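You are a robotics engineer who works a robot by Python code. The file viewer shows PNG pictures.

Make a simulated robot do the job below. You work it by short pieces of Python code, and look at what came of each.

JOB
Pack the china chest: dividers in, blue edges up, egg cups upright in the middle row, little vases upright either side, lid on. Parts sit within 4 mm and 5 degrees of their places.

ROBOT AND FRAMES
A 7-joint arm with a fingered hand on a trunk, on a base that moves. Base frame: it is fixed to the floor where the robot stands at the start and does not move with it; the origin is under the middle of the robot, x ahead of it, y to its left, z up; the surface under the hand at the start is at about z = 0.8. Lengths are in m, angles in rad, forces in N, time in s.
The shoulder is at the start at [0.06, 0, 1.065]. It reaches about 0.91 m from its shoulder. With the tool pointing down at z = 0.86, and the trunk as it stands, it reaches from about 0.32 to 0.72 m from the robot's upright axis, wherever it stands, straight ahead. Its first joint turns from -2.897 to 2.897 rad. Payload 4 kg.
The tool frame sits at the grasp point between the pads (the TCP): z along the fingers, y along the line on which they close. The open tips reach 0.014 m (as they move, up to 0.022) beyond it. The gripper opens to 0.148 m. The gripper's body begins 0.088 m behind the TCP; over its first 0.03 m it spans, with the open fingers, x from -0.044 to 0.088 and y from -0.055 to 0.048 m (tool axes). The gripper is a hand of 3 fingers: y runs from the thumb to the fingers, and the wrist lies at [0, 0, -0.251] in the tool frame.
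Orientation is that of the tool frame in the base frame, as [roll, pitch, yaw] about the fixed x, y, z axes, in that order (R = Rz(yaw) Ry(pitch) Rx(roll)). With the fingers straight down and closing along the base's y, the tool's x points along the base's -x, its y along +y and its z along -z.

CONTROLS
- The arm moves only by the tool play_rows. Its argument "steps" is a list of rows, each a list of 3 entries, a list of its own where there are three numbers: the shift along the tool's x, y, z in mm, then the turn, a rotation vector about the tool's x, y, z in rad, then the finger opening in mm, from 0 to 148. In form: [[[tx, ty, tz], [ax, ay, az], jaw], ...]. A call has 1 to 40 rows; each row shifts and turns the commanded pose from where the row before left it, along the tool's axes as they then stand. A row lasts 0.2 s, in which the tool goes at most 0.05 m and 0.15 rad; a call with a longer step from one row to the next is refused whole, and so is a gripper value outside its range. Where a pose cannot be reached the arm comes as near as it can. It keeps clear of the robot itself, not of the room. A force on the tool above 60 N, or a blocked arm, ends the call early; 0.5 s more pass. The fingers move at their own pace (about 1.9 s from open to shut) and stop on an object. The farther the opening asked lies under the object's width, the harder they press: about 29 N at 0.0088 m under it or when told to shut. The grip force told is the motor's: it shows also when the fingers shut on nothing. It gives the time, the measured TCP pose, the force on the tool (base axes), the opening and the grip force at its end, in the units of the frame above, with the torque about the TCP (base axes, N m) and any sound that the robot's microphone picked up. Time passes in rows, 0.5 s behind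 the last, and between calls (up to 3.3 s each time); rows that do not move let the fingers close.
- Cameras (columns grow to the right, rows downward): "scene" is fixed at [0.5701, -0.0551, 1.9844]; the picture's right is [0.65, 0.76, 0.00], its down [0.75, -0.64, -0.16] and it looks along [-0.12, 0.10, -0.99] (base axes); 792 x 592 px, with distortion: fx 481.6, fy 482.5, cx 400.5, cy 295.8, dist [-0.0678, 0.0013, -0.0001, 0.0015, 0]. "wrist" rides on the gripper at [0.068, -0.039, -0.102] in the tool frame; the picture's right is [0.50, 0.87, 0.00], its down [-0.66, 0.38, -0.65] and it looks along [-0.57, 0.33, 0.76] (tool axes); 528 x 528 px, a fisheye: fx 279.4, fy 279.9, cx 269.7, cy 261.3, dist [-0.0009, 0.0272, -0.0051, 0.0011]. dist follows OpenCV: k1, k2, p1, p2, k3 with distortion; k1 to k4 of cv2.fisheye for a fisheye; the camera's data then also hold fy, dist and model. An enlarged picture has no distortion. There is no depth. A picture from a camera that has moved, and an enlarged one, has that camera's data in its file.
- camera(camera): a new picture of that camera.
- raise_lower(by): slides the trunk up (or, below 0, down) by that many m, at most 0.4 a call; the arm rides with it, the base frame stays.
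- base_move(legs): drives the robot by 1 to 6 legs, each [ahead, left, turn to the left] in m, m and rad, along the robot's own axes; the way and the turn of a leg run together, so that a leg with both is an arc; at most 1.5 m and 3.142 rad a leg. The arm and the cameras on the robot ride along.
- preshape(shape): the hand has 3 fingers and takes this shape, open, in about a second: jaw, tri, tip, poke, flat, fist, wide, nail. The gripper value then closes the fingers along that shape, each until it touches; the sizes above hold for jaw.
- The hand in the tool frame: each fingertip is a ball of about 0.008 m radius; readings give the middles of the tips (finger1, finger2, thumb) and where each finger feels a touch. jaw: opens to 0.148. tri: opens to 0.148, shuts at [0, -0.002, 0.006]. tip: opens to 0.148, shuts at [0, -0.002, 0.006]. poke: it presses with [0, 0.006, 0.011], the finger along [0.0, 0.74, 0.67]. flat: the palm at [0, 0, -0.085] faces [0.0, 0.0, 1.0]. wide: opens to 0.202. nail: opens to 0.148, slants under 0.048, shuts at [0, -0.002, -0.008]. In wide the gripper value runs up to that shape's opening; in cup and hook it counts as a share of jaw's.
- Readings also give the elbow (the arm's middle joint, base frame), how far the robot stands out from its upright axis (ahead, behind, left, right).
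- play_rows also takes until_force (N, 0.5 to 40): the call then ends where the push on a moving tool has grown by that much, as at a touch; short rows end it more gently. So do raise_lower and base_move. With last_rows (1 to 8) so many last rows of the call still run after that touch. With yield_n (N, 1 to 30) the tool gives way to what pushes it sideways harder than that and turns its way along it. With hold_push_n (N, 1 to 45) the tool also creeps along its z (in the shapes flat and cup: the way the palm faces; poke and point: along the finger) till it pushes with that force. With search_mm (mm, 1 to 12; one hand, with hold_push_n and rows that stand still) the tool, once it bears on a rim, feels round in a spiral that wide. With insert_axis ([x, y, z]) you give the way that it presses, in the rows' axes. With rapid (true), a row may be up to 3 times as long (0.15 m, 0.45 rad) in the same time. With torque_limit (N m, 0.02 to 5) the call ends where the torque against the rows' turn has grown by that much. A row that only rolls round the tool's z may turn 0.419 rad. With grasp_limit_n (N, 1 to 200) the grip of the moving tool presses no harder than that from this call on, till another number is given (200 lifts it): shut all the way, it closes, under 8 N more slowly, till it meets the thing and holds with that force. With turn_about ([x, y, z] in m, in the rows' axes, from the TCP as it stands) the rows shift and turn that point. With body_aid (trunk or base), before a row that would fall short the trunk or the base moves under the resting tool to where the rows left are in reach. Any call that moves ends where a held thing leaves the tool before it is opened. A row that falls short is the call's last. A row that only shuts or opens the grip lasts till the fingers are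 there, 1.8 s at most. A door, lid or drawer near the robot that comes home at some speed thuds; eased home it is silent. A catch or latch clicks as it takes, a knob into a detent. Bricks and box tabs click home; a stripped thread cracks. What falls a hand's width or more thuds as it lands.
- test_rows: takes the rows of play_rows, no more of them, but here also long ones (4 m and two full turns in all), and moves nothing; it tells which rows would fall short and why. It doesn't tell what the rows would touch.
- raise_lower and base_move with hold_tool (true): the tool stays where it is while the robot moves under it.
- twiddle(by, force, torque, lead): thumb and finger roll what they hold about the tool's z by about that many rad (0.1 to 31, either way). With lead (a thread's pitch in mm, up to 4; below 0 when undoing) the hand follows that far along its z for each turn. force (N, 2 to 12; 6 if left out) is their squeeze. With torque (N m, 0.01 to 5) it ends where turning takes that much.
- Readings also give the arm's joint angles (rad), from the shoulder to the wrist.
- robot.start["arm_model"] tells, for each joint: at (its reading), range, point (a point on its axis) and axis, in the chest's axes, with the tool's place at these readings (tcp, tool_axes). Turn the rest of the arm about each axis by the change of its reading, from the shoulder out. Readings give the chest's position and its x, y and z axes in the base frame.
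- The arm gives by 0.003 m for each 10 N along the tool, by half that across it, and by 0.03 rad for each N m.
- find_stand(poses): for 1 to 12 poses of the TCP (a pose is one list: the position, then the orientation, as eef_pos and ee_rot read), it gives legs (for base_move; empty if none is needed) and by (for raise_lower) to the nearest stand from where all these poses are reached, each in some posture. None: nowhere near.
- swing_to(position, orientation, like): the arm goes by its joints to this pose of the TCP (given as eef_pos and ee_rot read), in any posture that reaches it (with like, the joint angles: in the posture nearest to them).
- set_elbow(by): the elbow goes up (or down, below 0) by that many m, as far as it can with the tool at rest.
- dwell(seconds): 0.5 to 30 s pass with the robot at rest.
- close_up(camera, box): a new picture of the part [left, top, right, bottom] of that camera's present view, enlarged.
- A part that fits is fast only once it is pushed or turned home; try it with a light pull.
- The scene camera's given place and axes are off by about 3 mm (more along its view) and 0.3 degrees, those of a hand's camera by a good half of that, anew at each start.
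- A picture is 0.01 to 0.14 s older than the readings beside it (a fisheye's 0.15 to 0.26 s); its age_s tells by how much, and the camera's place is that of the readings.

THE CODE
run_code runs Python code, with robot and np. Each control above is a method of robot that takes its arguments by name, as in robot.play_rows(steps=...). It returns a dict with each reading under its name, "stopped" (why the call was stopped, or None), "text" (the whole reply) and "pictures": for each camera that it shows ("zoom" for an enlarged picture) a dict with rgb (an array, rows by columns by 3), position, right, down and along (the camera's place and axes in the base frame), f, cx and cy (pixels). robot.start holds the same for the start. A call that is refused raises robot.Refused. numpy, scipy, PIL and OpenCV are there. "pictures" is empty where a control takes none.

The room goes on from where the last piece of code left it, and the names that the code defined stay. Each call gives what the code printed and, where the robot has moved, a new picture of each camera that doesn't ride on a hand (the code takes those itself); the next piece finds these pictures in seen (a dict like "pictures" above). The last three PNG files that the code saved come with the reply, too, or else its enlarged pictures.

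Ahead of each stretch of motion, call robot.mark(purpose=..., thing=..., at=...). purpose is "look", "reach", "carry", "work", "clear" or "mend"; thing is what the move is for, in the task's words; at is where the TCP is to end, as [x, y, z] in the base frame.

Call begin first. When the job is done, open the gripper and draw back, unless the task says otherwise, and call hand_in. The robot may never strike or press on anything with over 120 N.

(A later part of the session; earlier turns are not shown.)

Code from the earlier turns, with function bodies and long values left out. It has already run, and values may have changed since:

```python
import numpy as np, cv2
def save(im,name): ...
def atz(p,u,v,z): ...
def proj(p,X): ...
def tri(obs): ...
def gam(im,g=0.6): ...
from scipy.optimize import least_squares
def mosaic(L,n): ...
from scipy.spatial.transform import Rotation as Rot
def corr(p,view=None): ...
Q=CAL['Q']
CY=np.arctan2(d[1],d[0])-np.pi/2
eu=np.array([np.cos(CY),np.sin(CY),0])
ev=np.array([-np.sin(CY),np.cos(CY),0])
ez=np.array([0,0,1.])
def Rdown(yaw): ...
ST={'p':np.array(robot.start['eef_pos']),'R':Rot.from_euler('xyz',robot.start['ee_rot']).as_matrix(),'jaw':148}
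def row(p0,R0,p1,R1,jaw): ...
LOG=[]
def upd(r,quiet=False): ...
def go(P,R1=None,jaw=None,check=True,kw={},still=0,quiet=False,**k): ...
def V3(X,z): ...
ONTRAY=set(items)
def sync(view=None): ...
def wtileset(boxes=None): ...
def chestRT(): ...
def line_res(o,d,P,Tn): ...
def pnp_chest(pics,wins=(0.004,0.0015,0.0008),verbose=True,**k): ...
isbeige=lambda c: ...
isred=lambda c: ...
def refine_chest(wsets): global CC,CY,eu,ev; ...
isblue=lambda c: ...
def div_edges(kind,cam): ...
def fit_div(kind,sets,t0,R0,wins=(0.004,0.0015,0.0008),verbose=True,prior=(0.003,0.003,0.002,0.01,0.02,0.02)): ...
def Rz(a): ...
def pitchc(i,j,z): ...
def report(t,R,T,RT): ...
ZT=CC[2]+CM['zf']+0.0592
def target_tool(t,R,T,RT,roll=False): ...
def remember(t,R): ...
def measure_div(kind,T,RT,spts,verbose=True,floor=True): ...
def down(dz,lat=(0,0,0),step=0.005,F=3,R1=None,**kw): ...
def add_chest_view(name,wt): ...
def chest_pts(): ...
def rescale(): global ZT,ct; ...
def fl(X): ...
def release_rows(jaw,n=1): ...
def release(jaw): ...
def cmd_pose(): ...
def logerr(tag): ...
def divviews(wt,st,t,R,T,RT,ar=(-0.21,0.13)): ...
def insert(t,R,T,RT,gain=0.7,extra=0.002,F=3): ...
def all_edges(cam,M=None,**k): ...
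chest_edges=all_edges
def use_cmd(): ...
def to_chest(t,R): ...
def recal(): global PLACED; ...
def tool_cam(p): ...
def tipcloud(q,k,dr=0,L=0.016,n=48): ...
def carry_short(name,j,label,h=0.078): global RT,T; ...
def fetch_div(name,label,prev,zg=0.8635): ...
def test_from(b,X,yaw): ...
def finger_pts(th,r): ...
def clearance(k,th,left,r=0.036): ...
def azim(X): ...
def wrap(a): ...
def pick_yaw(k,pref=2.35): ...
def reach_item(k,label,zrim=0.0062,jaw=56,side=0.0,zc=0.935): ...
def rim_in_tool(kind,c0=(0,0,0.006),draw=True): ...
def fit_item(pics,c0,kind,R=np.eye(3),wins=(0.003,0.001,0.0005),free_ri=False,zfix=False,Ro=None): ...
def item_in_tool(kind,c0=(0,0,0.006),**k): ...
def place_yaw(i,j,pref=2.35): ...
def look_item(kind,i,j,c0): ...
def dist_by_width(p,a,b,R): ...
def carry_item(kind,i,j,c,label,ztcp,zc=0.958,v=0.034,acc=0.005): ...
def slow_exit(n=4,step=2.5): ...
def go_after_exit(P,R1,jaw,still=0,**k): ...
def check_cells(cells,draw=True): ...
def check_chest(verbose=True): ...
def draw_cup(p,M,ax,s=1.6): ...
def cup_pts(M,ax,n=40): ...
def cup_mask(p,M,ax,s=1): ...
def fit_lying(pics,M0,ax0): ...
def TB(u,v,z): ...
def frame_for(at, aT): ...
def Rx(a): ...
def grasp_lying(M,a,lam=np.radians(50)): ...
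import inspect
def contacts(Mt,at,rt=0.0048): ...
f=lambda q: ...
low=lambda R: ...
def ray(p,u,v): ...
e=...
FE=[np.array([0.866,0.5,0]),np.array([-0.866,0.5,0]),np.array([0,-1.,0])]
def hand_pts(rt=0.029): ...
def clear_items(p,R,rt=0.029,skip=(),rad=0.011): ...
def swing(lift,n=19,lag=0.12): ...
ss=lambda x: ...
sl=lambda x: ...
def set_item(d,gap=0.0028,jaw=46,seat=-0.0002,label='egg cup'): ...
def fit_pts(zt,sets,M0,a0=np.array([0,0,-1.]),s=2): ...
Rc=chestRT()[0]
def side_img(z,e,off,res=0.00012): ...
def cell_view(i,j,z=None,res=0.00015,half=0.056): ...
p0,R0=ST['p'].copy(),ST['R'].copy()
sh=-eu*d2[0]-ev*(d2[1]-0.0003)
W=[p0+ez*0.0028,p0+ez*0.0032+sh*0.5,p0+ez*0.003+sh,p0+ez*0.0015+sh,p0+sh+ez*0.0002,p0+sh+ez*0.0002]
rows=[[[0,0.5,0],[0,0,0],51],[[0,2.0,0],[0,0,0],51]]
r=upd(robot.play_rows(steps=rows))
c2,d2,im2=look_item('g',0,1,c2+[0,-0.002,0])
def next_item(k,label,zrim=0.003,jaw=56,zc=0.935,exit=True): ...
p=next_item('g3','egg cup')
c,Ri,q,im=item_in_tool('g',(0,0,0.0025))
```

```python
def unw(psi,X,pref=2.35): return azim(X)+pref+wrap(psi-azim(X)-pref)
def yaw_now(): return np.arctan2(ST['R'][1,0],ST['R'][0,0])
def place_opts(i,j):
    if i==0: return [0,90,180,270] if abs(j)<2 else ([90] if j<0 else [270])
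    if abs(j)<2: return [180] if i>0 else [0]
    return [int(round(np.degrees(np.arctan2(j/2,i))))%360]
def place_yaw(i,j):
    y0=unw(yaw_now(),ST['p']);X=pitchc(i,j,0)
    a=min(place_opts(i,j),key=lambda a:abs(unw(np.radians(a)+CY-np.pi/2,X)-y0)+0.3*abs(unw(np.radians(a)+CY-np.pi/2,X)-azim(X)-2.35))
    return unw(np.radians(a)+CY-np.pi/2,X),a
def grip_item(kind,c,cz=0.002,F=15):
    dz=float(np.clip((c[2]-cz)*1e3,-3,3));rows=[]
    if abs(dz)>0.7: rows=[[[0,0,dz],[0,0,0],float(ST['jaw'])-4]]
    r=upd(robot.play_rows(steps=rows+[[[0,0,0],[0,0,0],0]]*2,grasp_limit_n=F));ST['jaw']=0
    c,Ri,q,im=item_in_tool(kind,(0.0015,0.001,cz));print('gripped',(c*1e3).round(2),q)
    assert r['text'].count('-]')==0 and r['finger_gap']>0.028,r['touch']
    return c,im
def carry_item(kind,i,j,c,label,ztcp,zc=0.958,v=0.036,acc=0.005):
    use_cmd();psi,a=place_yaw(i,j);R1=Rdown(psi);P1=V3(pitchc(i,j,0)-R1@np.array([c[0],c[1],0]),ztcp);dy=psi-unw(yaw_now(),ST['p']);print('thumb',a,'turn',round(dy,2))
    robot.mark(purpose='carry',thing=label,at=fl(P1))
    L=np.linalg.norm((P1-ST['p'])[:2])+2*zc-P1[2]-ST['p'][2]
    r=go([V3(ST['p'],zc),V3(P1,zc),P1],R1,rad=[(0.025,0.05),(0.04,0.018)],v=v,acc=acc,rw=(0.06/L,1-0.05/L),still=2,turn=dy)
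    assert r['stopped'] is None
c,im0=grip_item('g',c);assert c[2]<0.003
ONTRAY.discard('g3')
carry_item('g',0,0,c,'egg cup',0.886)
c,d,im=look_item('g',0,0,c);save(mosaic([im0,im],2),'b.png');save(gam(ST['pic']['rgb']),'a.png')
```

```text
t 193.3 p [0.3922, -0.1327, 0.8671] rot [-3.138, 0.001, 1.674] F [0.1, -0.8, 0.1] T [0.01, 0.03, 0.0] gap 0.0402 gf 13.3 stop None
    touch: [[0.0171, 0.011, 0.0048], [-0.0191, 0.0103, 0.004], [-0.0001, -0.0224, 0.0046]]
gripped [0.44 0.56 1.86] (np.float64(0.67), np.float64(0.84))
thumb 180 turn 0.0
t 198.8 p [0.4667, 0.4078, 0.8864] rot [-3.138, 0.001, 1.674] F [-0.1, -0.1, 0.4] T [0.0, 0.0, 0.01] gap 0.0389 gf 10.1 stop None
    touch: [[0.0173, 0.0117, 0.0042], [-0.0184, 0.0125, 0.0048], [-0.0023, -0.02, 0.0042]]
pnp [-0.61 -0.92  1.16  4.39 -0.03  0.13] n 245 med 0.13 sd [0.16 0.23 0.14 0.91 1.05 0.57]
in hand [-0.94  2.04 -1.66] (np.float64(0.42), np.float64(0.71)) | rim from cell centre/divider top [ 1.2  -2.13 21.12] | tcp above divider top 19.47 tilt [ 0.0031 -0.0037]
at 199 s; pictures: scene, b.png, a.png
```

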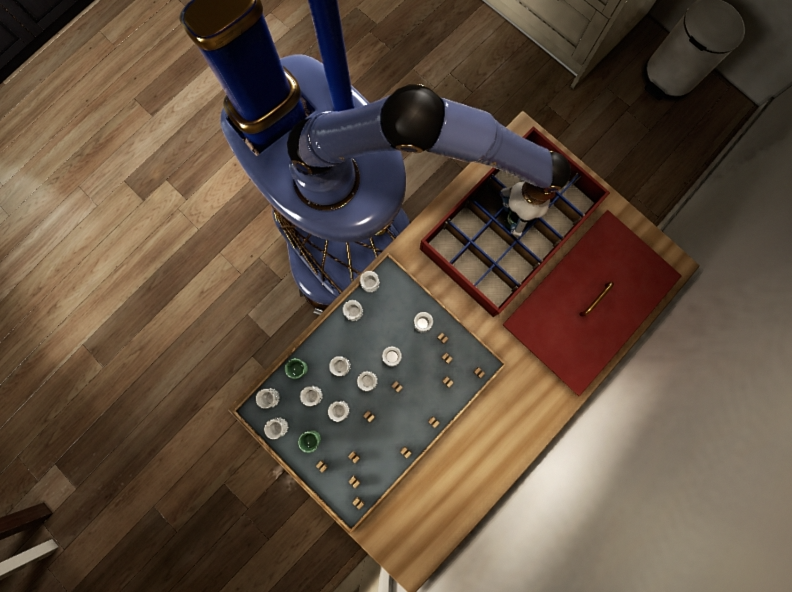

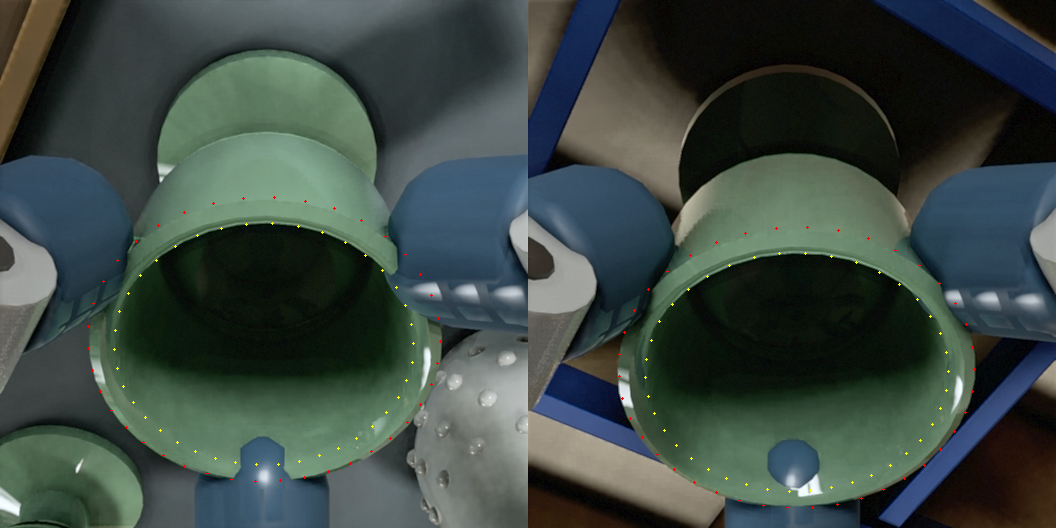

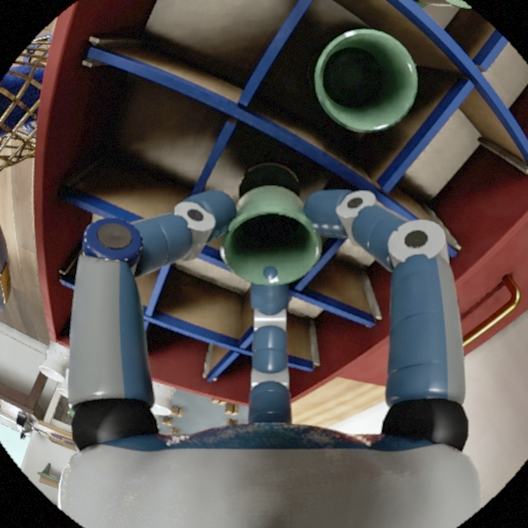

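```python
z1=robot.close_up(camera='wrist',box=[200,150,340,290])['pictures']['zoom'];zt=tool_cam(z1)
an=np.linspace(0,2*np.pi,361);ring=lambda C,R_:C+R_*np.stack([np.cos(an),np.sin(an),0*an],1)
def arc_ext(C,R_=0.0185):
    P=proj(zt,ring(np.array(C),R_));return np.array([P[:,0].min(),P[:,0].max(),P[:,1].min()]).round(1)
print('tray pred',arc_ext([0.00044,0.00056,0.00186+0.0565]),'obs',(159,376,50))
print('now pred',arc_ext(c+[0,0,0.0565]),'obs',(151,371,65))
c3,Ri,q,im=item_in_tool('g',c);print(c3*1e3,q)
def finger_gaps(p,R,i,j,rt=(0.027,0.027,0.0255),zt_=0.0052):
    """axis-to-edge distances (mm) of the three distal links from the cell's four top edges; 7.5 is first touch"""
    out=[];Rc=chestRT()[0];o=pitchc(i,j,ZT)
    for e,r_,(dr,dz) in zip(FE,rt,((0.0165,-0.0155),(0.0165,-0.0155),(0.0103,-0.0195))):
        A=e*r_+[0,0,zt_];B=A+e*dr+[0,0,dz];C=e*(0.058+(r_-0.03)*0.5)+[0,0,-0.042]
        P=np.vstack([np.linspace(A,B,30),np.linspace(B,C,30)]);P=(P@R.T+p-o)@Rc;best=1
        for ax,sg in ((0,1),(0,-1),(1,1),(1,-1)):
            wall=((i,j)[ax]*sg==(1,2)[ax]);top=0.0131 if wall else 0;th=0.008 if wall else 0.004
            x=P[:,ax]*sg;dx=np.maximum(0,np.maximum(0.038-x,x-0.038-th));dzz=np.maximum(0,P[:,2]-top);best=min(best,np.hypot(dx,dzz).min())
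        out.append(round(float(best*1e3),1))
    return out
def tipped_pose(i,j,a,th,c,H=0.058,Rf=0.0185,zf=None):
    zf=ZT-0.0018-H if zf is None else zf
    R0=Rdown(np.radians(a)+CY-np.pi/2);t=-R0[:,1];R=Rot.from_rotvec(np.cross(ez,t)*th).as_matrix()@R0
    E=V3(pitchc(i,j,0)+t*Rf,zf);return E-R@(c+np.array([0,-Rf,H])),R
cb=c-np.array([0.0012,0,0])
for a,th in ((180,0),(180,2),(225,0),(225,4),(225,6),(225,7),(225,8)):
    P1,R1=tipped_pose(0,0,a,np.radians(th),cb);print(a,th,(Rc.T@(P1-pitchc(0,0,ZT))*1e3).round(1),finger_gaps(P1,R1,0,0),finger_gaps(P1,R1,0,0,(0.030,0.030,0.029)))
print('check g1 seat',finger_gaps(*tipped_pose(0,1,270,0,np.array([0.001,0.0012,0.0025])),0,1),'g2',finger_gaps(*tipped_pose(0,2,270,0,np.array([0.0,-0.001,0.0006])),0,2))
```

```text
tray pred [157.6 369.1  56.2] obs (159, 376, 50)
now pred [160.2 373.4  76.2] obs (151, 371, 65)
[-0.96653872  2.05570199 -1.62138222] (np.float64(0.4), np.float64(0.76))
180 0 [-2.   2.1 -3.5] [3.3, 6.5, 5.2] [1.4, 4.5, 2.1]
180 2 [-4.   2.1 -2.9] [4.1, 7.3, 3.0] [2.2, 5.4, 0.1]
225 0 [-3.   0.1 -3.5] [2.1, 4.2, 12.9] [0.2, 2.2, 10.6]
225 4 [-5.8 -2.7 -2.4] [5.9, 8.1, 9.5] [3.9, 6.1, 7.1]
225 6 [-7.2 -4.2 -2. ] [7.8, 10.0, 7.8] [5.7, 8.0, 5.4]
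225 7 [-7.9 -4.9 -1.9] [8.7, 11.0, 6.9] [6.7, 8.9, 4.5]
225 8 [-8.6 -5.6 -1.7] [9.6, 11.9, 6.0] [7.6, 9.9, 3.6]
check g1 seat [8.4, 7.0, 7.9] g2 [6.4, 6.4, 9.0]
at 199 s; pictures: 1348_zoom.png, 1349_zoom.png
```

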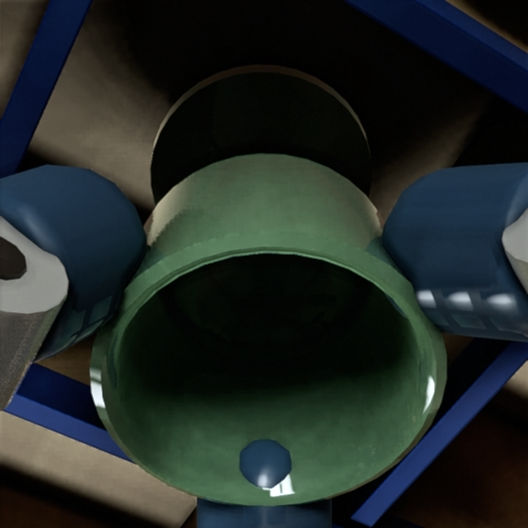

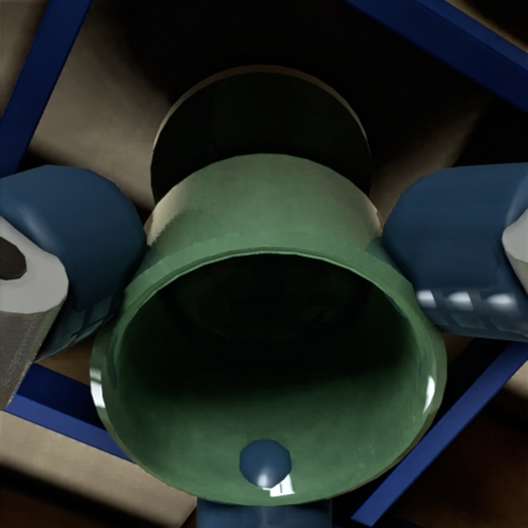

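```python
def seat_pose(P1,R1,extra=0.0012,F=2.5,label='egg cup',turn_rows=6,turn_drop=0.008,step=0.0045):
    """P1,R1: wanted true pose. The offset between commanded and seen pose is carried over."""
    use_cmd();p0,R0=ST['p'].copy(),ST['R'].copy();pw,Rw=ST['true'];P1=P1+(p0-pw)
    rv=Rot.from_matrix(R0.T@R1).as_rotvec();H=p0[2]-P1[2]
    robot.mark(purpose='carry',thing=label,at=fl(P1))
    nt=int(np.ceil(np.linalg.norm(rv)/0.12)) if np.linalg.norm(rv)>0.03 else 2
    W=[];d0=min(turn_drop,H*0.45)
    for k in range(1,nt+1):
        u=sl(k/nt) if nt>2 else k/nt;W.append((V3(p0+(P1-p0)*u,p0[2]-d0*k/nt),R0@Rot.from_rotvec(rv*u).as_matrix()))
    rest=H-d0-0.002;n=max(1,int(np.ceil(rest/step)))
    W+=[(V3(P1,p0[2]-d0-rest*k/n),R1) for k in range(1,n+1)]
    W+=[(V3(P1,P1[2]+0.002-(0.002+extra)*k/2),R1) for k in (1,2)]
    rows=[row(a[0],a[1],b[0],b[1],0) for a,b in zip([(p0,R0)]+W[:-1],W)]
    assert max(np.linalg.norm(r_[1]) for r_ in rows)<0.15
    t=robot.test_rows(steps=rows)['text'];assert t.startswith('every row'),t
    return upd(robot.play_rows(steps=rows,until_force=F))
print(LOG[-1]['fingertips'])
cf=np.array([-0.0009,0.0001,-0.00165])
P1,R1=tipped_pose(0,0,225,np.radians(5.5),cf);print(finger_gaps(P1,R1,0,0))
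seat_pose(P1,R1)
c,d,im=look_item('g',0,0,c);pw,Rw=ST['true']
print('edge',(Rc.T@(pw+Rw@(cf+[0,-0.0185,0.058])-pitchc(0,0,ZT))*1e3).round(1),'want',(-13.1,-13.1,-59.8),finger_gaps(pw,Rw,0,0))
save(im,'b.png');save(gam(ST['pic']['rgb']),'a.png')
```

```text
[[0.0209, 0.014, 0.0054], [-0.0243, 0.0139, 0.0056], [0.0, -0.0242, 0.0044]]
[7.1, 8.0, 10.3]
t 202.0 p [0.4618, 0.4048, 0.864] rot [3.045, -0.004, 2.463] F [-0.2, -0.9, 0.9] T [0.04, -0.06, 0.03] gap 0.0385 gf 10.8 stop stopped in row 12: the force on the tool changed by as much as was asked; the commanded pose now lies on the row's line, as far along as the tool got
    touch: [[0.0178, 0.0122, 0.0045], [-0.0213, 0.013, 0.0042], [-0.0018, -0.02, 0.0042]]
pnp [-1.15 -0.17 -0.8   0.86  0.45 -1.77] n 267 med 0.19 sd [0.1  0.14 0.1  0.51 0.82 0.52]
in hand [ 0.63  0.97 -3.08] (np.float64(0.82), np.float64(0.4)) | rim from cell centre/divider top [-4.67 -2.63  0.16] | tcp above divider top -3.0 tilt [-0.096  -0.0044]
edge [-13.4 -13.1 -60.9] want (-13.1, -13.1, -59.8) [6.6, 7.3, 9.8]
at 202 s; pictures: scene, b.png, a.png
```

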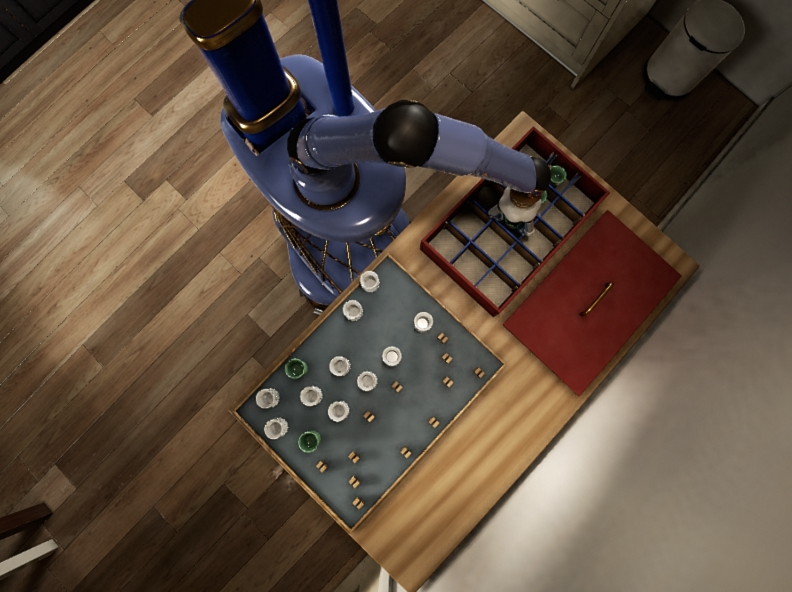

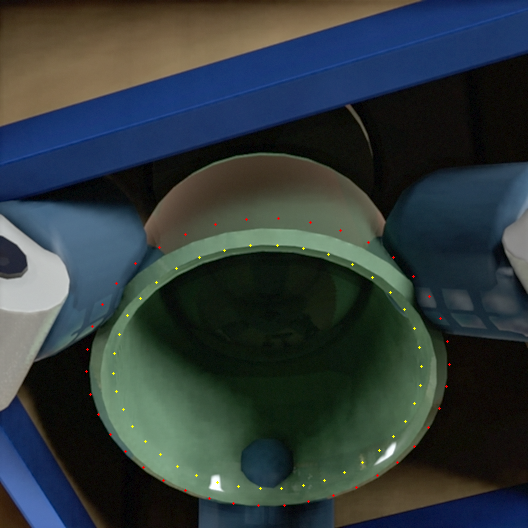

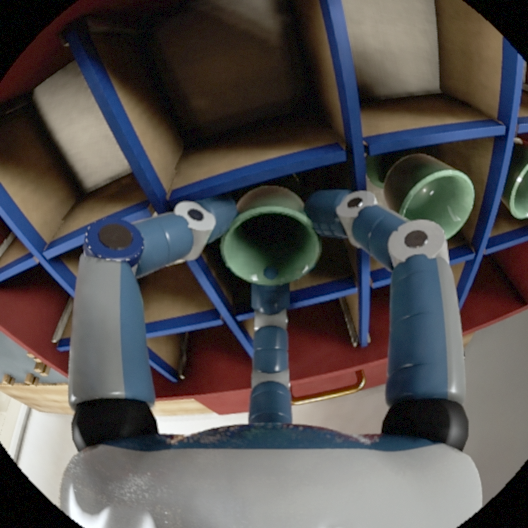

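```python
robot.mark(purpose='clear',thing='egg cup',at=fl(ST['p']))
r=upd(robot.play_rows(steps=[[[0,-0.5,0],[0,0,0],51]]));ST['jaw']=51;print(r['fingertips'])
c2,d2,im2=look_item('g',0,0,c+[0,0.002,0]);save(im2,'b.png')
```

```text
t 203.5 p [0.4626, 0.4034, 0.8659] rot [3.043, -0.003, 2.465] F [-0.7, -4.0, 4.5] T [0.06, -0.05, 0.08] gap 0.0501 gf 0.0 stop None
    touch: [[0.0384, 0.0223, 0.0027], [-0.0375, 0.0231, 0.0016], [0.0049, -0.0428, -0.0031]]
[[0.0268, 0.0144, 0.0055], [-0.027, 0.0158, 0.005], [0.0003, -0.032, 0.0043]]
pnp [-0.67  1.48 -0.49 -0.49  1.18 -2.64] n 225 med 0.16 sd [0.11 0.14 0.1  0.53 0.84 0.59]
in hand [ 1.3   3.16 -0.62] (np.float64(0.58), np.float64(0.6)) | rim from cell centre/divider top [-2.62 -0.89 -0.78] | tcp above divider top -1.7 tilt [-0.0948 -0.0036]
at 204 s; pictures: scene, b.png
```

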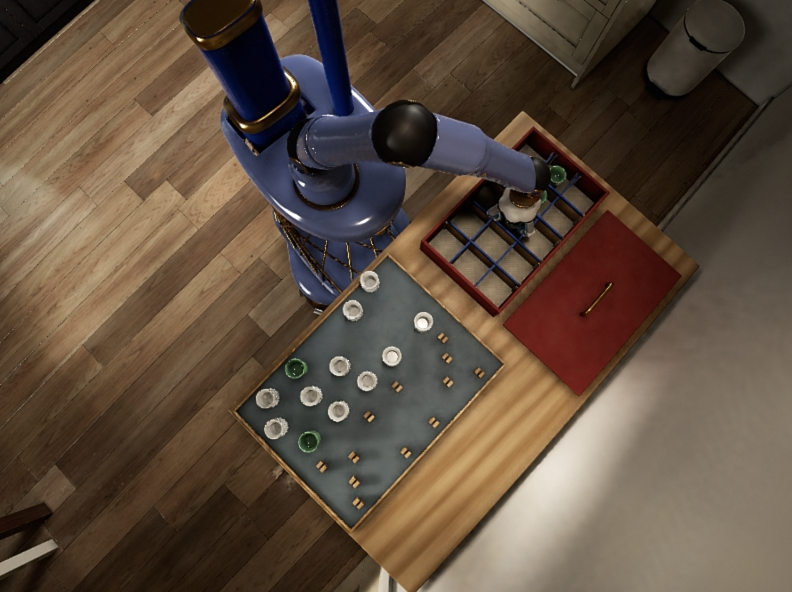

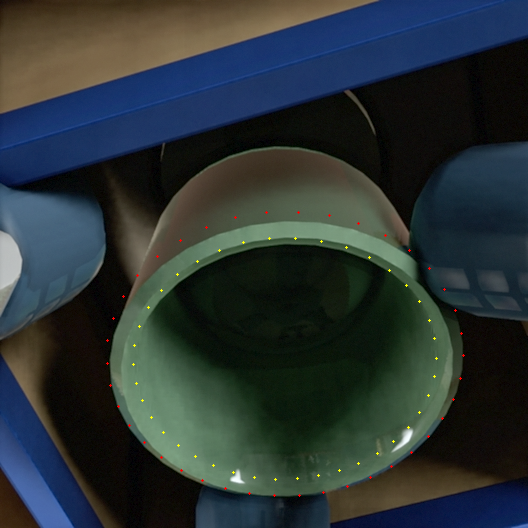

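```python
p=next_item('g4','egg cup',zrim=0.0022)
c,Ri,q,im=item_in_tool('g',(0,0,0.0025));print(c*1e3,q);save(im,'b.png')
check_cells([(0,2,'g'),(0,1,'g'),(0,0,'g')])
```

```text
g4 thumb 170 clearance 21.4
t 209.3 p [0.4017, -0.2284, 0.8669] rot [-3.14, -0.003, 1.501] F [0.9, 0.3, 0.0] T [0.0, 0.01, 0.03] gap 0.0549 gf 0.1 stop None
[ 3.09455822 -0.83210048  1.13723623] (np.float64(1.0), np.float64(1.0))
(0, 2) g off mm [-0.16 -2.53] (np.float64(0.91), np.float64(1.0))
(0, 1) g off mm [0.52 1.69] (np.float64(1.0), np.float64(1.0))
(0, 0) g off mm [0.61 1.09] (np.float64(1.0), np.float64(1.0))
at 209 s; pictures: scene, b.png, cells.png
```

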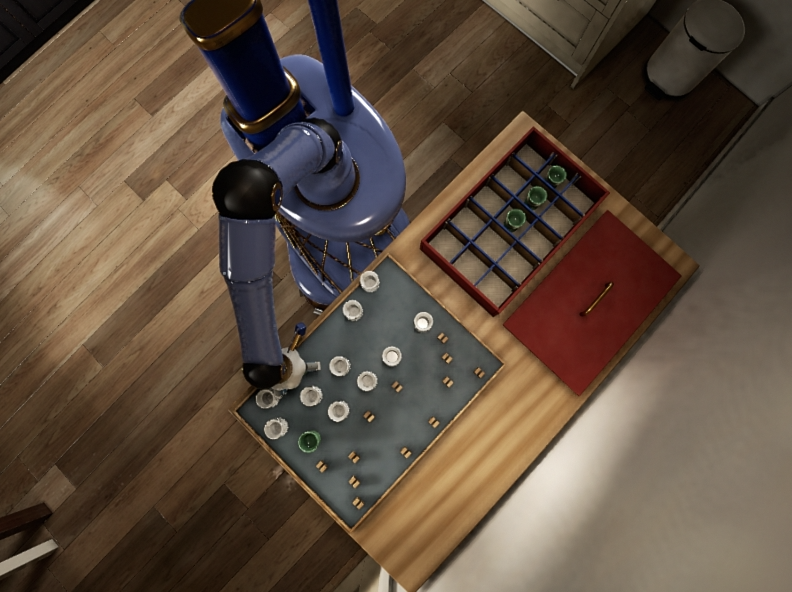

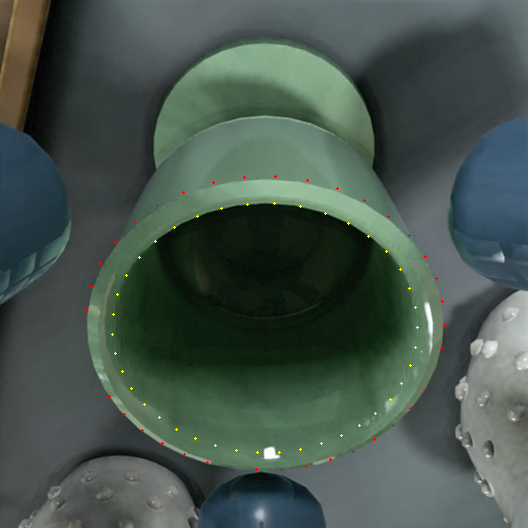

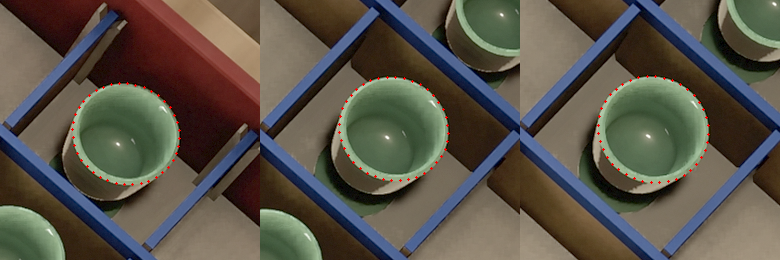

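```python
HT={'g':0.058,'v':0.0614};RF={'g':0.0185,'v':0.017}
def grip_item(kind,c,cz=0.0015,F=10,c0=(0.001,0.0008)):
    s=np.array([c[0]-c0[0],c[1]-c0[1],c[2]-cz])*1e3;rows=[]
    if abs(s[2])<0.7: s[2]=0
    assert abs(s).max()<5,s
    if np.linalg.norm(s)>1.2: rows=[[fl(s),[0,0,0],float(ST['jaw'])-3.5]]
    r=upd(robot.play_rows(steps=rows+[[[0,0,0],[0,0,0],0]]*2,grasp_limit_n=F));ST['jaw']=0
    c,Ri,q,im=item_in_tool(kind,(0.0012,0.001,cz));print('gripped',(c*1e3).round(2),q)
    assert all(np.ndim(t_)==1 for t_ in r['touch']) and r['finger_gap']>0.026,r['touch']
    return c,im
def carry_to(kind,i,j,a,th,c,label,hover=0.019,zc=0.958,v=0.036,acc=0.005):
    use_cmd();P1,R1=tipped_pose(i,j,a,np.radians(th),c,HT[kind],RF[kind],ZT-0.0598);P1=P1+ez*hover
    dy=unw(np.radians(a)+CY-np.pi/2,P1)-unw(yaw_now(),ST['p']);print('thumb',a,'turn',round(dy,2))
    robot.mark(purpose='carry',thing=label,at=fl(P1))
    L=np.linalg.norm((P1-ST['p'])[:2])+2*zc-P1[2]-ST['p'][2]
    r=go([V3(ST['p'],zc),V3(P1,zc),P1],R1,rad=[(0.025,0.05),(0.04,0.018)],v=v,acc=acc,rw=(0.06/L,1-0.05/L),still=2,turn=dy)
    assert r['stopped'] is None
c,im0=grip_item('g',c);assert c[2]<0.003
ONTRAY.discard('g4')
carry_to('g',0,-1,225,4,c,'egg cup')
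c,d,im=look_item('g',0,-1,c);save(mosaic([im0,im],2),'b.png');save(gam(ST['pic']['rgb']),'a.png')
```

```text
t 210.9 p [0.4021, -0.2261, 0.8666] rot [-3.14, -0.003, 1.501] F [-0.8, -0.2, -0.5] T [0.01, 0.0, 0.04] gap 0.0394 gf 6.8 stop None
    touch: [[0.0177, 0.0116, 0.0052], [-0.0187, 0.0107, 0.0046], [-0.0008, -0.0206, 0.0054]]
gripped [0.29 0.81 1.92] (np.float64(0.79), np.float64(0.96))
thumb 225 turn 0.96
t 216.6 p [0.4718, 0.324, 0.8876] rot [3.073, 0.002, 2.467] F [-0.4, 1.1, -0.9] T [-0.01, 0.0, 0.0] gap 0.0394 gf 9.7 stop None
    touch: [[0.0163, 0.0133, 0.0052], [-0.0202, 0.0103, 0.0057], [-0.0007, -0.0202, 0.0042]]
Traceback (most recent call last):
  File "code65", line 14, in look_item
    sync();c,Ri,q,im=item_in_tool(kind,c0);raw=wtileset();wt,inf=pnp_chest([corr(t_) for t_ in raw],floor=False,guides=False)
                                                                 ~~~~~~~~~^^^^^^^^^^^^^^^^^^^^^^^^^^^^^^^^^^^^^^^^^^^^^^^^^^^
  File "code28", line 75, in pnp_chest
    E=chest_edges(R.T@(o0-t),**k)
  File "code41", line 10, in all_edges
    for P,Tn,Sd,f,n,p in div_edges(kind,R.T@(o-t)):
                         ~~~~~~~~~^^^^^^^^^^^^^^^^
  File "code30", line 8, in div_edges
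    E.append((*seg([a+.004,-s*HT,0],[b-.004,-s*HT,0]),[0,-s,0],FB,isblue,notblue))
                           ~~^~~
TypeError: unsupported operand type(s) for *: 'float' and 'dict'
at 217 s; pictures: scene, 1424_zoom.png, 1425_zoom.png, 1426_zoom.png
```

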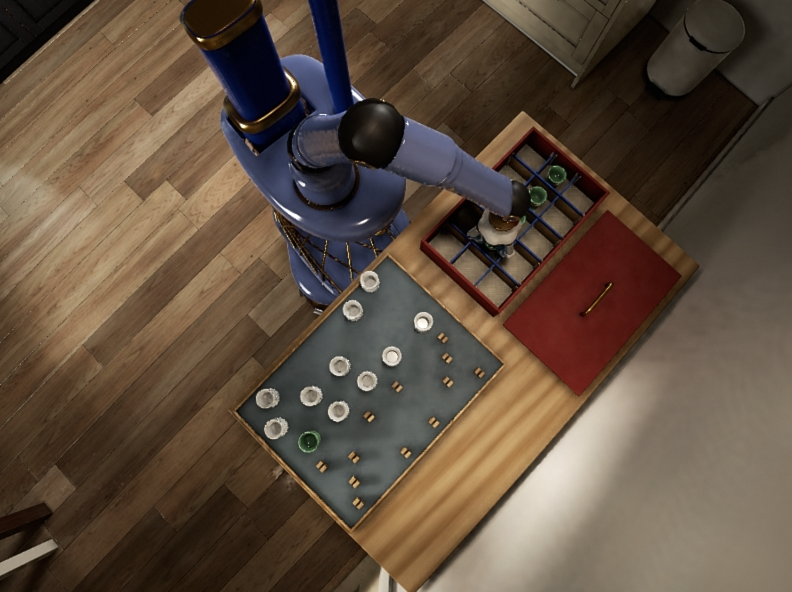

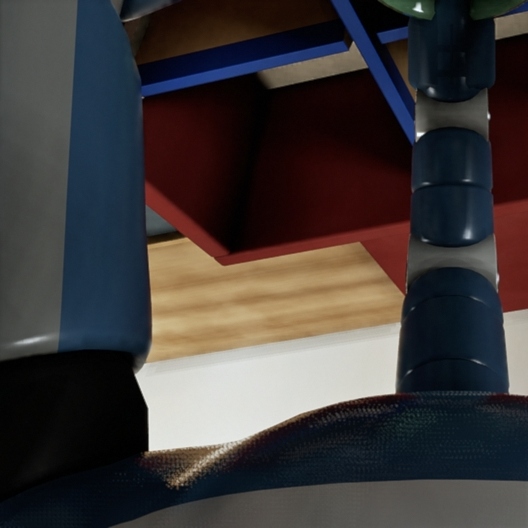

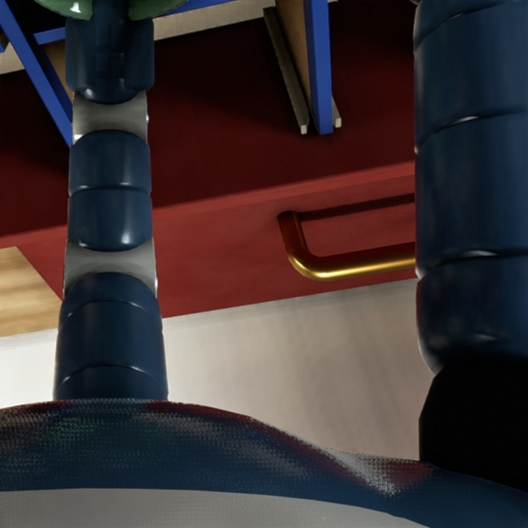

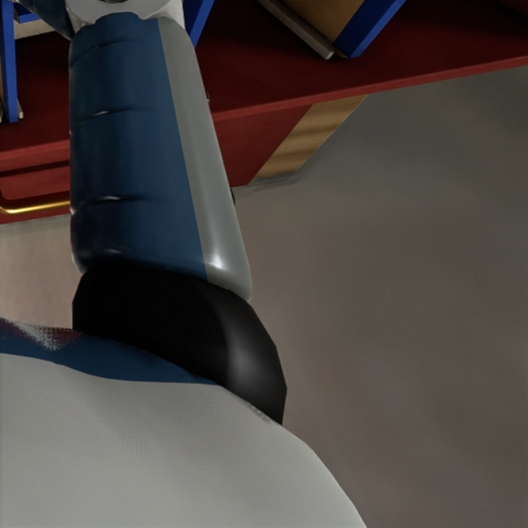

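```python
import types,dis
mine={'HT','RF','FE','ss','sl','ray','swing','low','rv','CP','contacts','ring','an','Rc','W','f','q','n','g','p0','R0','H','k','cc','c','d','im','p','r','t','z','zz','sz','Mt','at','M0','a0','X','T','sets','out','rows','pf','Rf','z0','psi','Rv','sh','hc','P1','R1','cf','cb','a','th','u','v','s','e','o','nrm','pm','Rm','dr','dz','rt','jw','pk','Rk','pp','RR','xy','zk','d_','pw','Rw','Mc','ac','zl','zr','zt','z1','X0','Ri','nm','pts','lf','unw','c2','d2','c3'}
def gl(co):
    S={i.argval for i in dis.get_instructions(co) if i.opname=='LOAD_GLOBAL'}
    for k_ in co.co_consts:
        if isinstance(k_,types.CodeType): S|=gl(k_)
    return S
for nm_,fn in list(globals().items()):
    if isinstance(fn,types.FunctionType) and fn.__code__.co_filename.startswith('code') and int(fn.__code__.co_filename[4:])<88:
        u_=gl(fn.__code__)&mine
        if u_: print(nm_,fn.__code__.co_filename,u_)
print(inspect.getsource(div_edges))
HGT={'g':0.058,'v':0.0614}
raw=wtileset()
for HT in (0.0018,0.002,0.0021,0.0022,0.0023,0.0025):
    print(HT,end=' ');pnp_chest([corr(t_) for t_ in raw],floor=False,guides=False)
```

```text
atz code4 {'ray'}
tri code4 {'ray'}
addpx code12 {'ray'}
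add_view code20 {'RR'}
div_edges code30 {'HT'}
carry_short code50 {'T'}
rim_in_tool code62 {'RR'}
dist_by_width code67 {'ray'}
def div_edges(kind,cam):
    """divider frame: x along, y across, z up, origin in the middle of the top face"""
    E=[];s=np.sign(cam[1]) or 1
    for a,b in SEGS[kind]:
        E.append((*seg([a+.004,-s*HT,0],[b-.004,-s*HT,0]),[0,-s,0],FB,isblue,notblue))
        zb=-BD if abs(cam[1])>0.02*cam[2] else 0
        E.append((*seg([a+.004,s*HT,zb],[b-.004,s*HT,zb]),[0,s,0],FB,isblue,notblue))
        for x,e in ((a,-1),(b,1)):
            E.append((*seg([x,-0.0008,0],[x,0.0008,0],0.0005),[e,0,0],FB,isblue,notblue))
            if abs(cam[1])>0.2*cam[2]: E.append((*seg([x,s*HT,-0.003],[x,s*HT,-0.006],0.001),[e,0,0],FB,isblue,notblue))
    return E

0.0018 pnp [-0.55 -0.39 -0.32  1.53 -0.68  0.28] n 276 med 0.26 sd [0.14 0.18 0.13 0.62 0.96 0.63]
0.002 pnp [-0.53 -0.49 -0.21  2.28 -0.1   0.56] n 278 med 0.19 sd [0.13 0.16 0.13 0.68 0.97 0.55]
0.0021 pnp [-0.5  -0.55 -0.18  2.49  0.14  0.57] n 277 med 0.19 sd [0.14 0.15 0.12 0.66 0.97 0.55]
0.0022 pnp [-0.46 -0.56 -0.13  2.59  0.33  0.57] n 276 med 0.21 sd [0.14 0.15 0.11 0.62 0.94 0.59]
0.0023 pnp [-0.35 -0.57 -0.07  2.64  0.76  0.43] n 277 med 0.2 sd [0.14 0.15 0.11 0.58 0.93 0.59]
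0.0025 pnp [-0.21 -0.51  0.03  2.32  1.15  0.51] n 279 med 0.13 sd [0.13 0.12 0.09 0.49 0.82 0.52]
at 217 s; pictures: 1437_zoom.png, 1438_zoom.png, 1439_zoom.png
```

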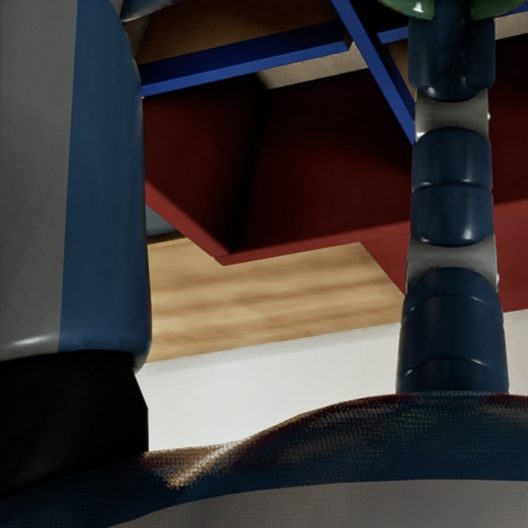

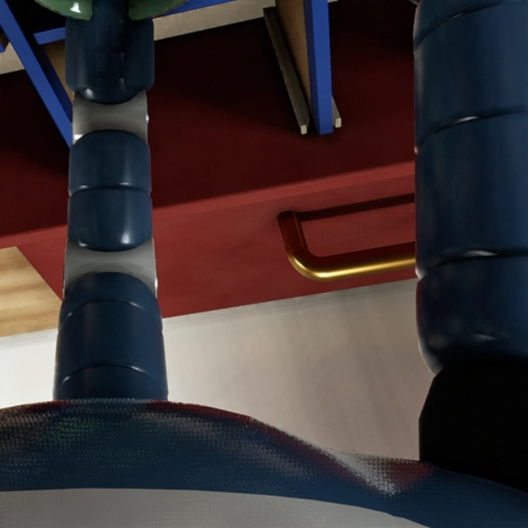

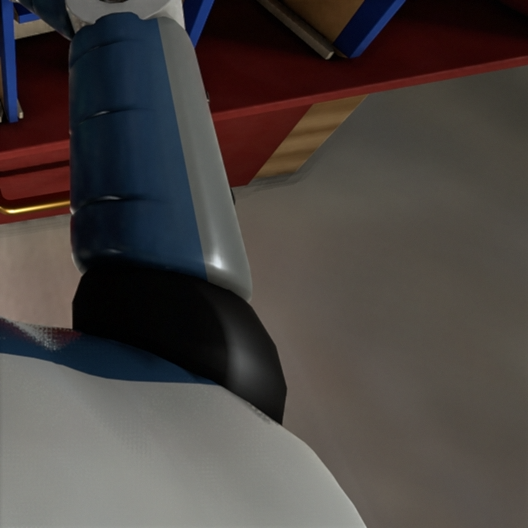

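```python
HT=0.0024
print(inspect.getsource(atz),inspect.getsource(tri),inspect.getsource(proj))
def carry_to(kind,i,j,a,th,c,label,hover=0.019,zc=0.958,v=0.036,acc=0.005):
    use_cmd();P1,R1=tipped_pose(i,j,a,np.radians(th),c,HGT[kind],RF[kind],ZT-0.0598);P1=P1+ez*hover
    dy=unw(np.radians(a)+CY-np.pi/2,P1)-unw(yaw_now(),ST['p']);print('thumb',a,'turn',round(dy,2))
    robot.mark(purpose='carry',thing=label,at=fl(P1))
    L=np.linalg.norm((P1-ST['p'])[:2])+2*zc-P1[2]-ST['p'][2]
    r=go([V3(ST['p'],zc),V3(P1,zc),P1],R1,rad=[(0.025,0.05),(0.04,0.018)],v=v,acc=acc,rw=(0.06/L,1-0.05/L),still=2,turn=dy)
    assert r['stopped'] is None
c,d,im=look_item('g',0,-1,c);save(mosaic([im0,im],2),'b.png');save(gam(ST['pic']['rgb']),'a.png')
for th in (0,2,3,4,5): print(th,finger_gaps(*tipped_pose(0,-1,225,np.radians(th),c*[0,0,1]),0,-1))
```

```text
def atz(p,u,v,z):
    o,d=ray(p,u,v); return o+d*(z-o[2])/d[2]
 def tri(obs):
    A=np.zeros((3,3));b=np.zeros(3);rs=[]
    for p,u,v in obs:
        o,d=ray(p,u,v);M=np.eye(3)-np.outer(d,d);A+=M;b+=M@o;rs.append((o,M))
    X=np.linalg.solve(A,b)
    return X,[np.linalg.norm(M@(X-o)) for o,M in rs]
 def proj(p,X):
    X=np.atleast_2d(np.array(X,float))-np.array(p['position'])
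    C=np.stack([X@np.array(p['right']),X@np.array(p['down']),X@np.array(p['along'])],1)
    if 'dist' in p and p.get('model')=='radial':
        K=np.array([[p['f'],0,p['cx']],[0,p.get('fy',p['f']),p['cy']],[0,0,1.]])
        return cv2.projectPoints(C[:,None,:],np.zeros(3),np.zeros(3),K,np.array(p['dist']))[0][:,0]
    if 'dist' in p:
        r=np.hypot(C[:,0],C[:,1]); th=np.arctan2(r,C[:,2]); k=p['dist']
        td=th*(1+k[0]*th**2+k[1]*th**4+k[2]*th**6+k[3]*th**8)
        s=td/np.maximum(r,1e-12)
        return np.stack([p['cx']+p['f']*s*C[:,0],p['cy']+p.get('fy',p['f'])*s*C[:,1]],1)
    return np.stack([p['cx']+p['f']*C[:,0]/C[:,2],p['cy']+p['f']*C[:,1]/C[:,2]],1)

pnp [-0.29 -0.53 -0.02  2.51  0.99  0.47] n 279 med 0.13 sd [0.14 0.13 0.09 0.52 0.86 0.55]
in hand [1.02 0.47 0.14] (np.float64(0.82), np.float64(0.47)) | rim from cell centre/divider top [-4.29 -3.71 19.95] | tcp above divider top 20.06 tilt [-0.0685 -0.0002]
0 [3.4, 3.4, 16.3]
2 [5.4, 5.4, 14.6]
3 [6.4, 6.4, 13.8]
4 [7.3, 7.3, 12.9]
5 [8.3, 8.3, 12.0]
at 217 s; pictures: b.png, a.png
```

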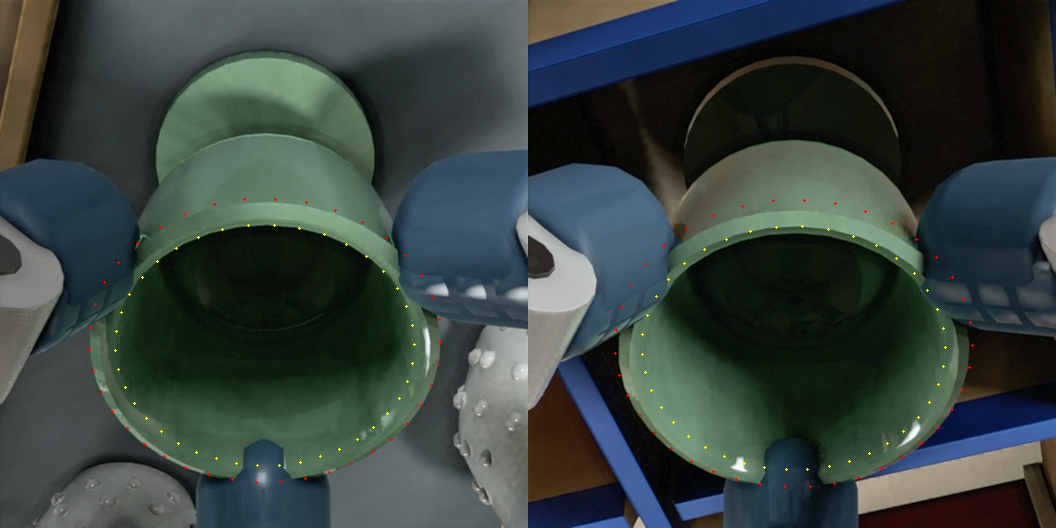

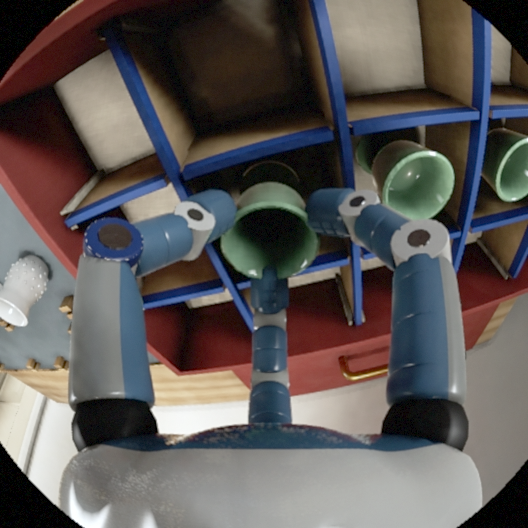

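```python
def ray(p,u,v):
    C=np.stack([p['right'],p['down'],p['along']],1);o=np.array(p['position'],float)
    x=np.array([(u-p['cx'])/p['f'],(v-p['cy'])/p['f']])
    if 'dist' in p: x=least_squares(lambda x:proj(p,o+C@np.r_[x,1])[0]-[u,v],x).x
    d=C@np.r_[x,1];return o,d/np.linalg.norm(d)
def foot_err(kind,i,j,a,cf):
    pw,Rw=ST['true'];t=np.array([np.cos(np.radians(a)),np.sin(np.radians(a)),0])
    e=(Rc.T@(pw+Rw@(cf+[0,-RF[kind],HGT[kind]])-pitchc(i,j,ZT))-t*RF[kind]+[0,0,0.0598])*1e3
    print('foot off',e.round(1),'finger gaps',finger_gaps(pw,Rw,i,j));return e
cf=np.array([0.0003,0.0008,0.0008])
seat_pose(*tipped_pose(0,-1,225,np.radians(4),cf))
c,d,im=look_item('g',0,-1,c);e=foot_err('g',0,-1,225,cf);assert np.hypot(*e[:2])<1.8 and e[2]<0.3
robot.mark(purpose='clear',thing='egg cup',at=fl(ST['p']))
r=upd(robot.play_rows(steps=[[[0,-0.5,0],[0,0,0],50]]));ST['jaw']=50
c2,d2,im2=look_item('g',0,-1,c+[0,0.002,0]);save(mosaic([im,im2],2),'b.png')
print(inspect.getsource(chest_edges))
```

```text
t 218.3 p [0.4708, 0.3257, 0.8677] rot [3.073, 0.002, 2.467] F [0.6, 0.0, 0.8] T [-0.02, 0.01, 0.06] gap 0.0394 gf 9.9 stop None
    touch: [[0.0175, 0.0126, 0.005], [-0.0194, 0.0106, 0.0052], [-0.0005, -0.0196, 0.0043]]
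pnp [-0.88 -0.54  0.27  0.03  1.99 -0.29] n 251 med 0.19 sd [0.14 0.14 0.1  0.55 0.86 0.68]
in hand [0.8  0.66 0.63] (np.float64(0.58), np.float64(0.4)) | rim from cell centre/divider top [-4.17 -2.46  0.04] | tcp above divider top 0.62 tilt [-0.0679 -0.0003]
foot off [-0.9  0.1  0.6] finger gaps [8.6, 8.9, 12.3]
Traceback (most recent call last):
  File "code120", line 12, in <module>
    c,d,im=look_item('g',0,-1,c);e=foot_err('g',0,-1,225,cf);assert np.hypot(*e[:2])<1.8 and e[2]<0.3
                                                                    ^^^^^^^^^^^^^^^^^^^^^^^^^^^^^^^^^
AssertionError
at 218 s; pictures: scene, 1473_zoom.png, 1474_zoom.png, 1475_zoom.png
```

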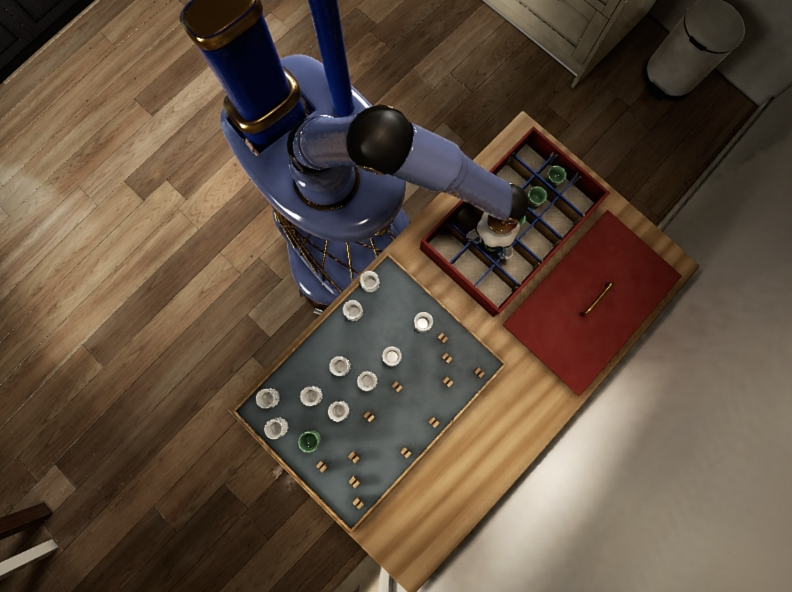

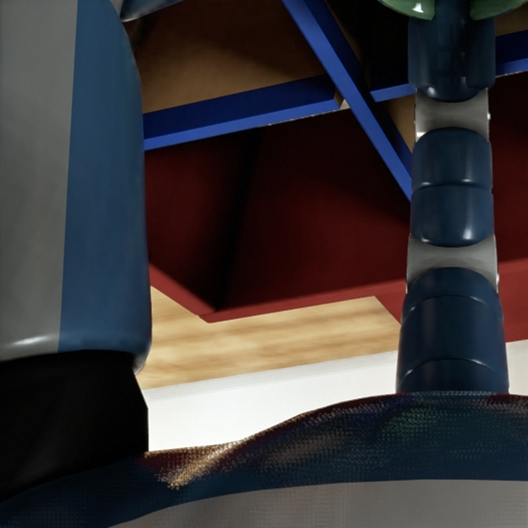

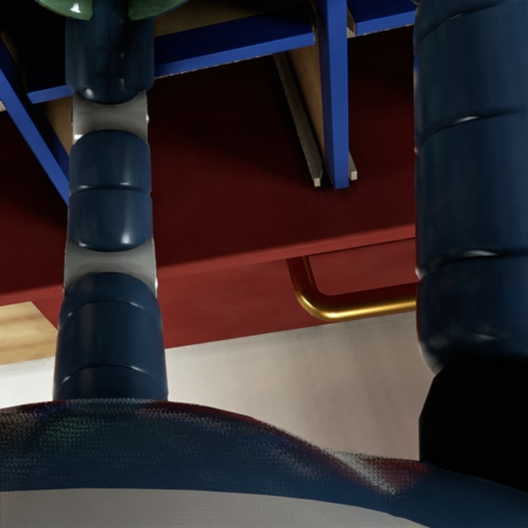

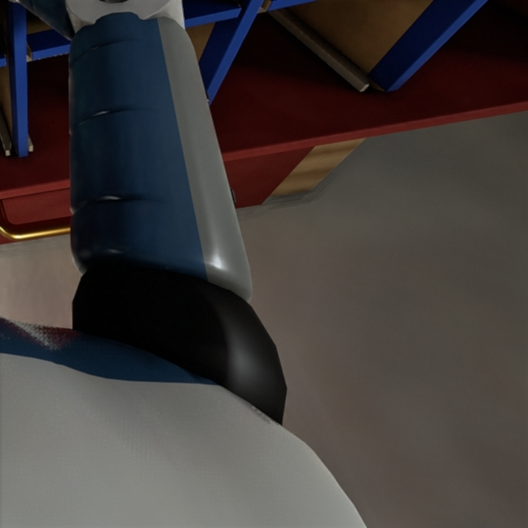

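```python
c,d,im=look_item('g',0,-1,c);e=foot_err('g',0,-1,225,cf)
def let_go(e,label,jaw=50,side=-0.5):
    robot.mark(purpose='clear',thing=label,at=fl(ST['p']));rows=[]
    if e[2]>-0.5: rows.append([[0,0,float(e[2]+0.9)],[0,0,0],0])
    r=upd(robot.play_rows(steps=rows+[[[0,side,0],[0,0,0],jaw]]));ST['jaw']=jaw;return r
assert e[2]<1.2
let_go(e,'egg cup')
c2,d2,im2=look_item('g',0,-1,c+[0,0.002,0]);save(mosaic([im,im2],2),'b.png')
```

```text
pnp [-0.86 -0.53  0.27  0.    2.04 -0.26] n 249 med 0.18 sd [0.14 0.14 0.1  0.55 0.85 0.68]
in hand [0.86 0.59 0.53] (np.float64(0.61), np.float64(0.42)) | rim from cell centre/divider top [-4.26 -2.46  0.14] | tcp above divider top 0.62 tilt [-0.0679 -0.0003]
foot off [-0.9  0.1  0.6] finger gaps [8.6, 8.9, 12.4]
t 219.9 p [0.473, 0.3244, 0.8667] rot [3.072, 0.002, 2.466] F [-2.4, -2.0, 4.1] T [0.06, -0.04, 0.0] gap 0.0489 gf 0.0 stop None
    touch: [[0.0363, 0.0237, 0.0022], [-0.0372, 0.0225, 0.0025], -]
pnp [ 0.16 -1.61  0.1   5.02  6.01 -0.  ] n 239 med 0.15 sd [0.15 0.14 0.12 0.68 1.04 0.64]
in hand [0.48 1.19 0.29] (np.float64(0.61), np.float64(0.58)) | rim from cell centre/divider top [-4.09 -3.23 -1.61] | tcp above divider top -1.4 tilt [-0.0708 -0.0046]
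at 220 s; pictures: scene, b.png
```

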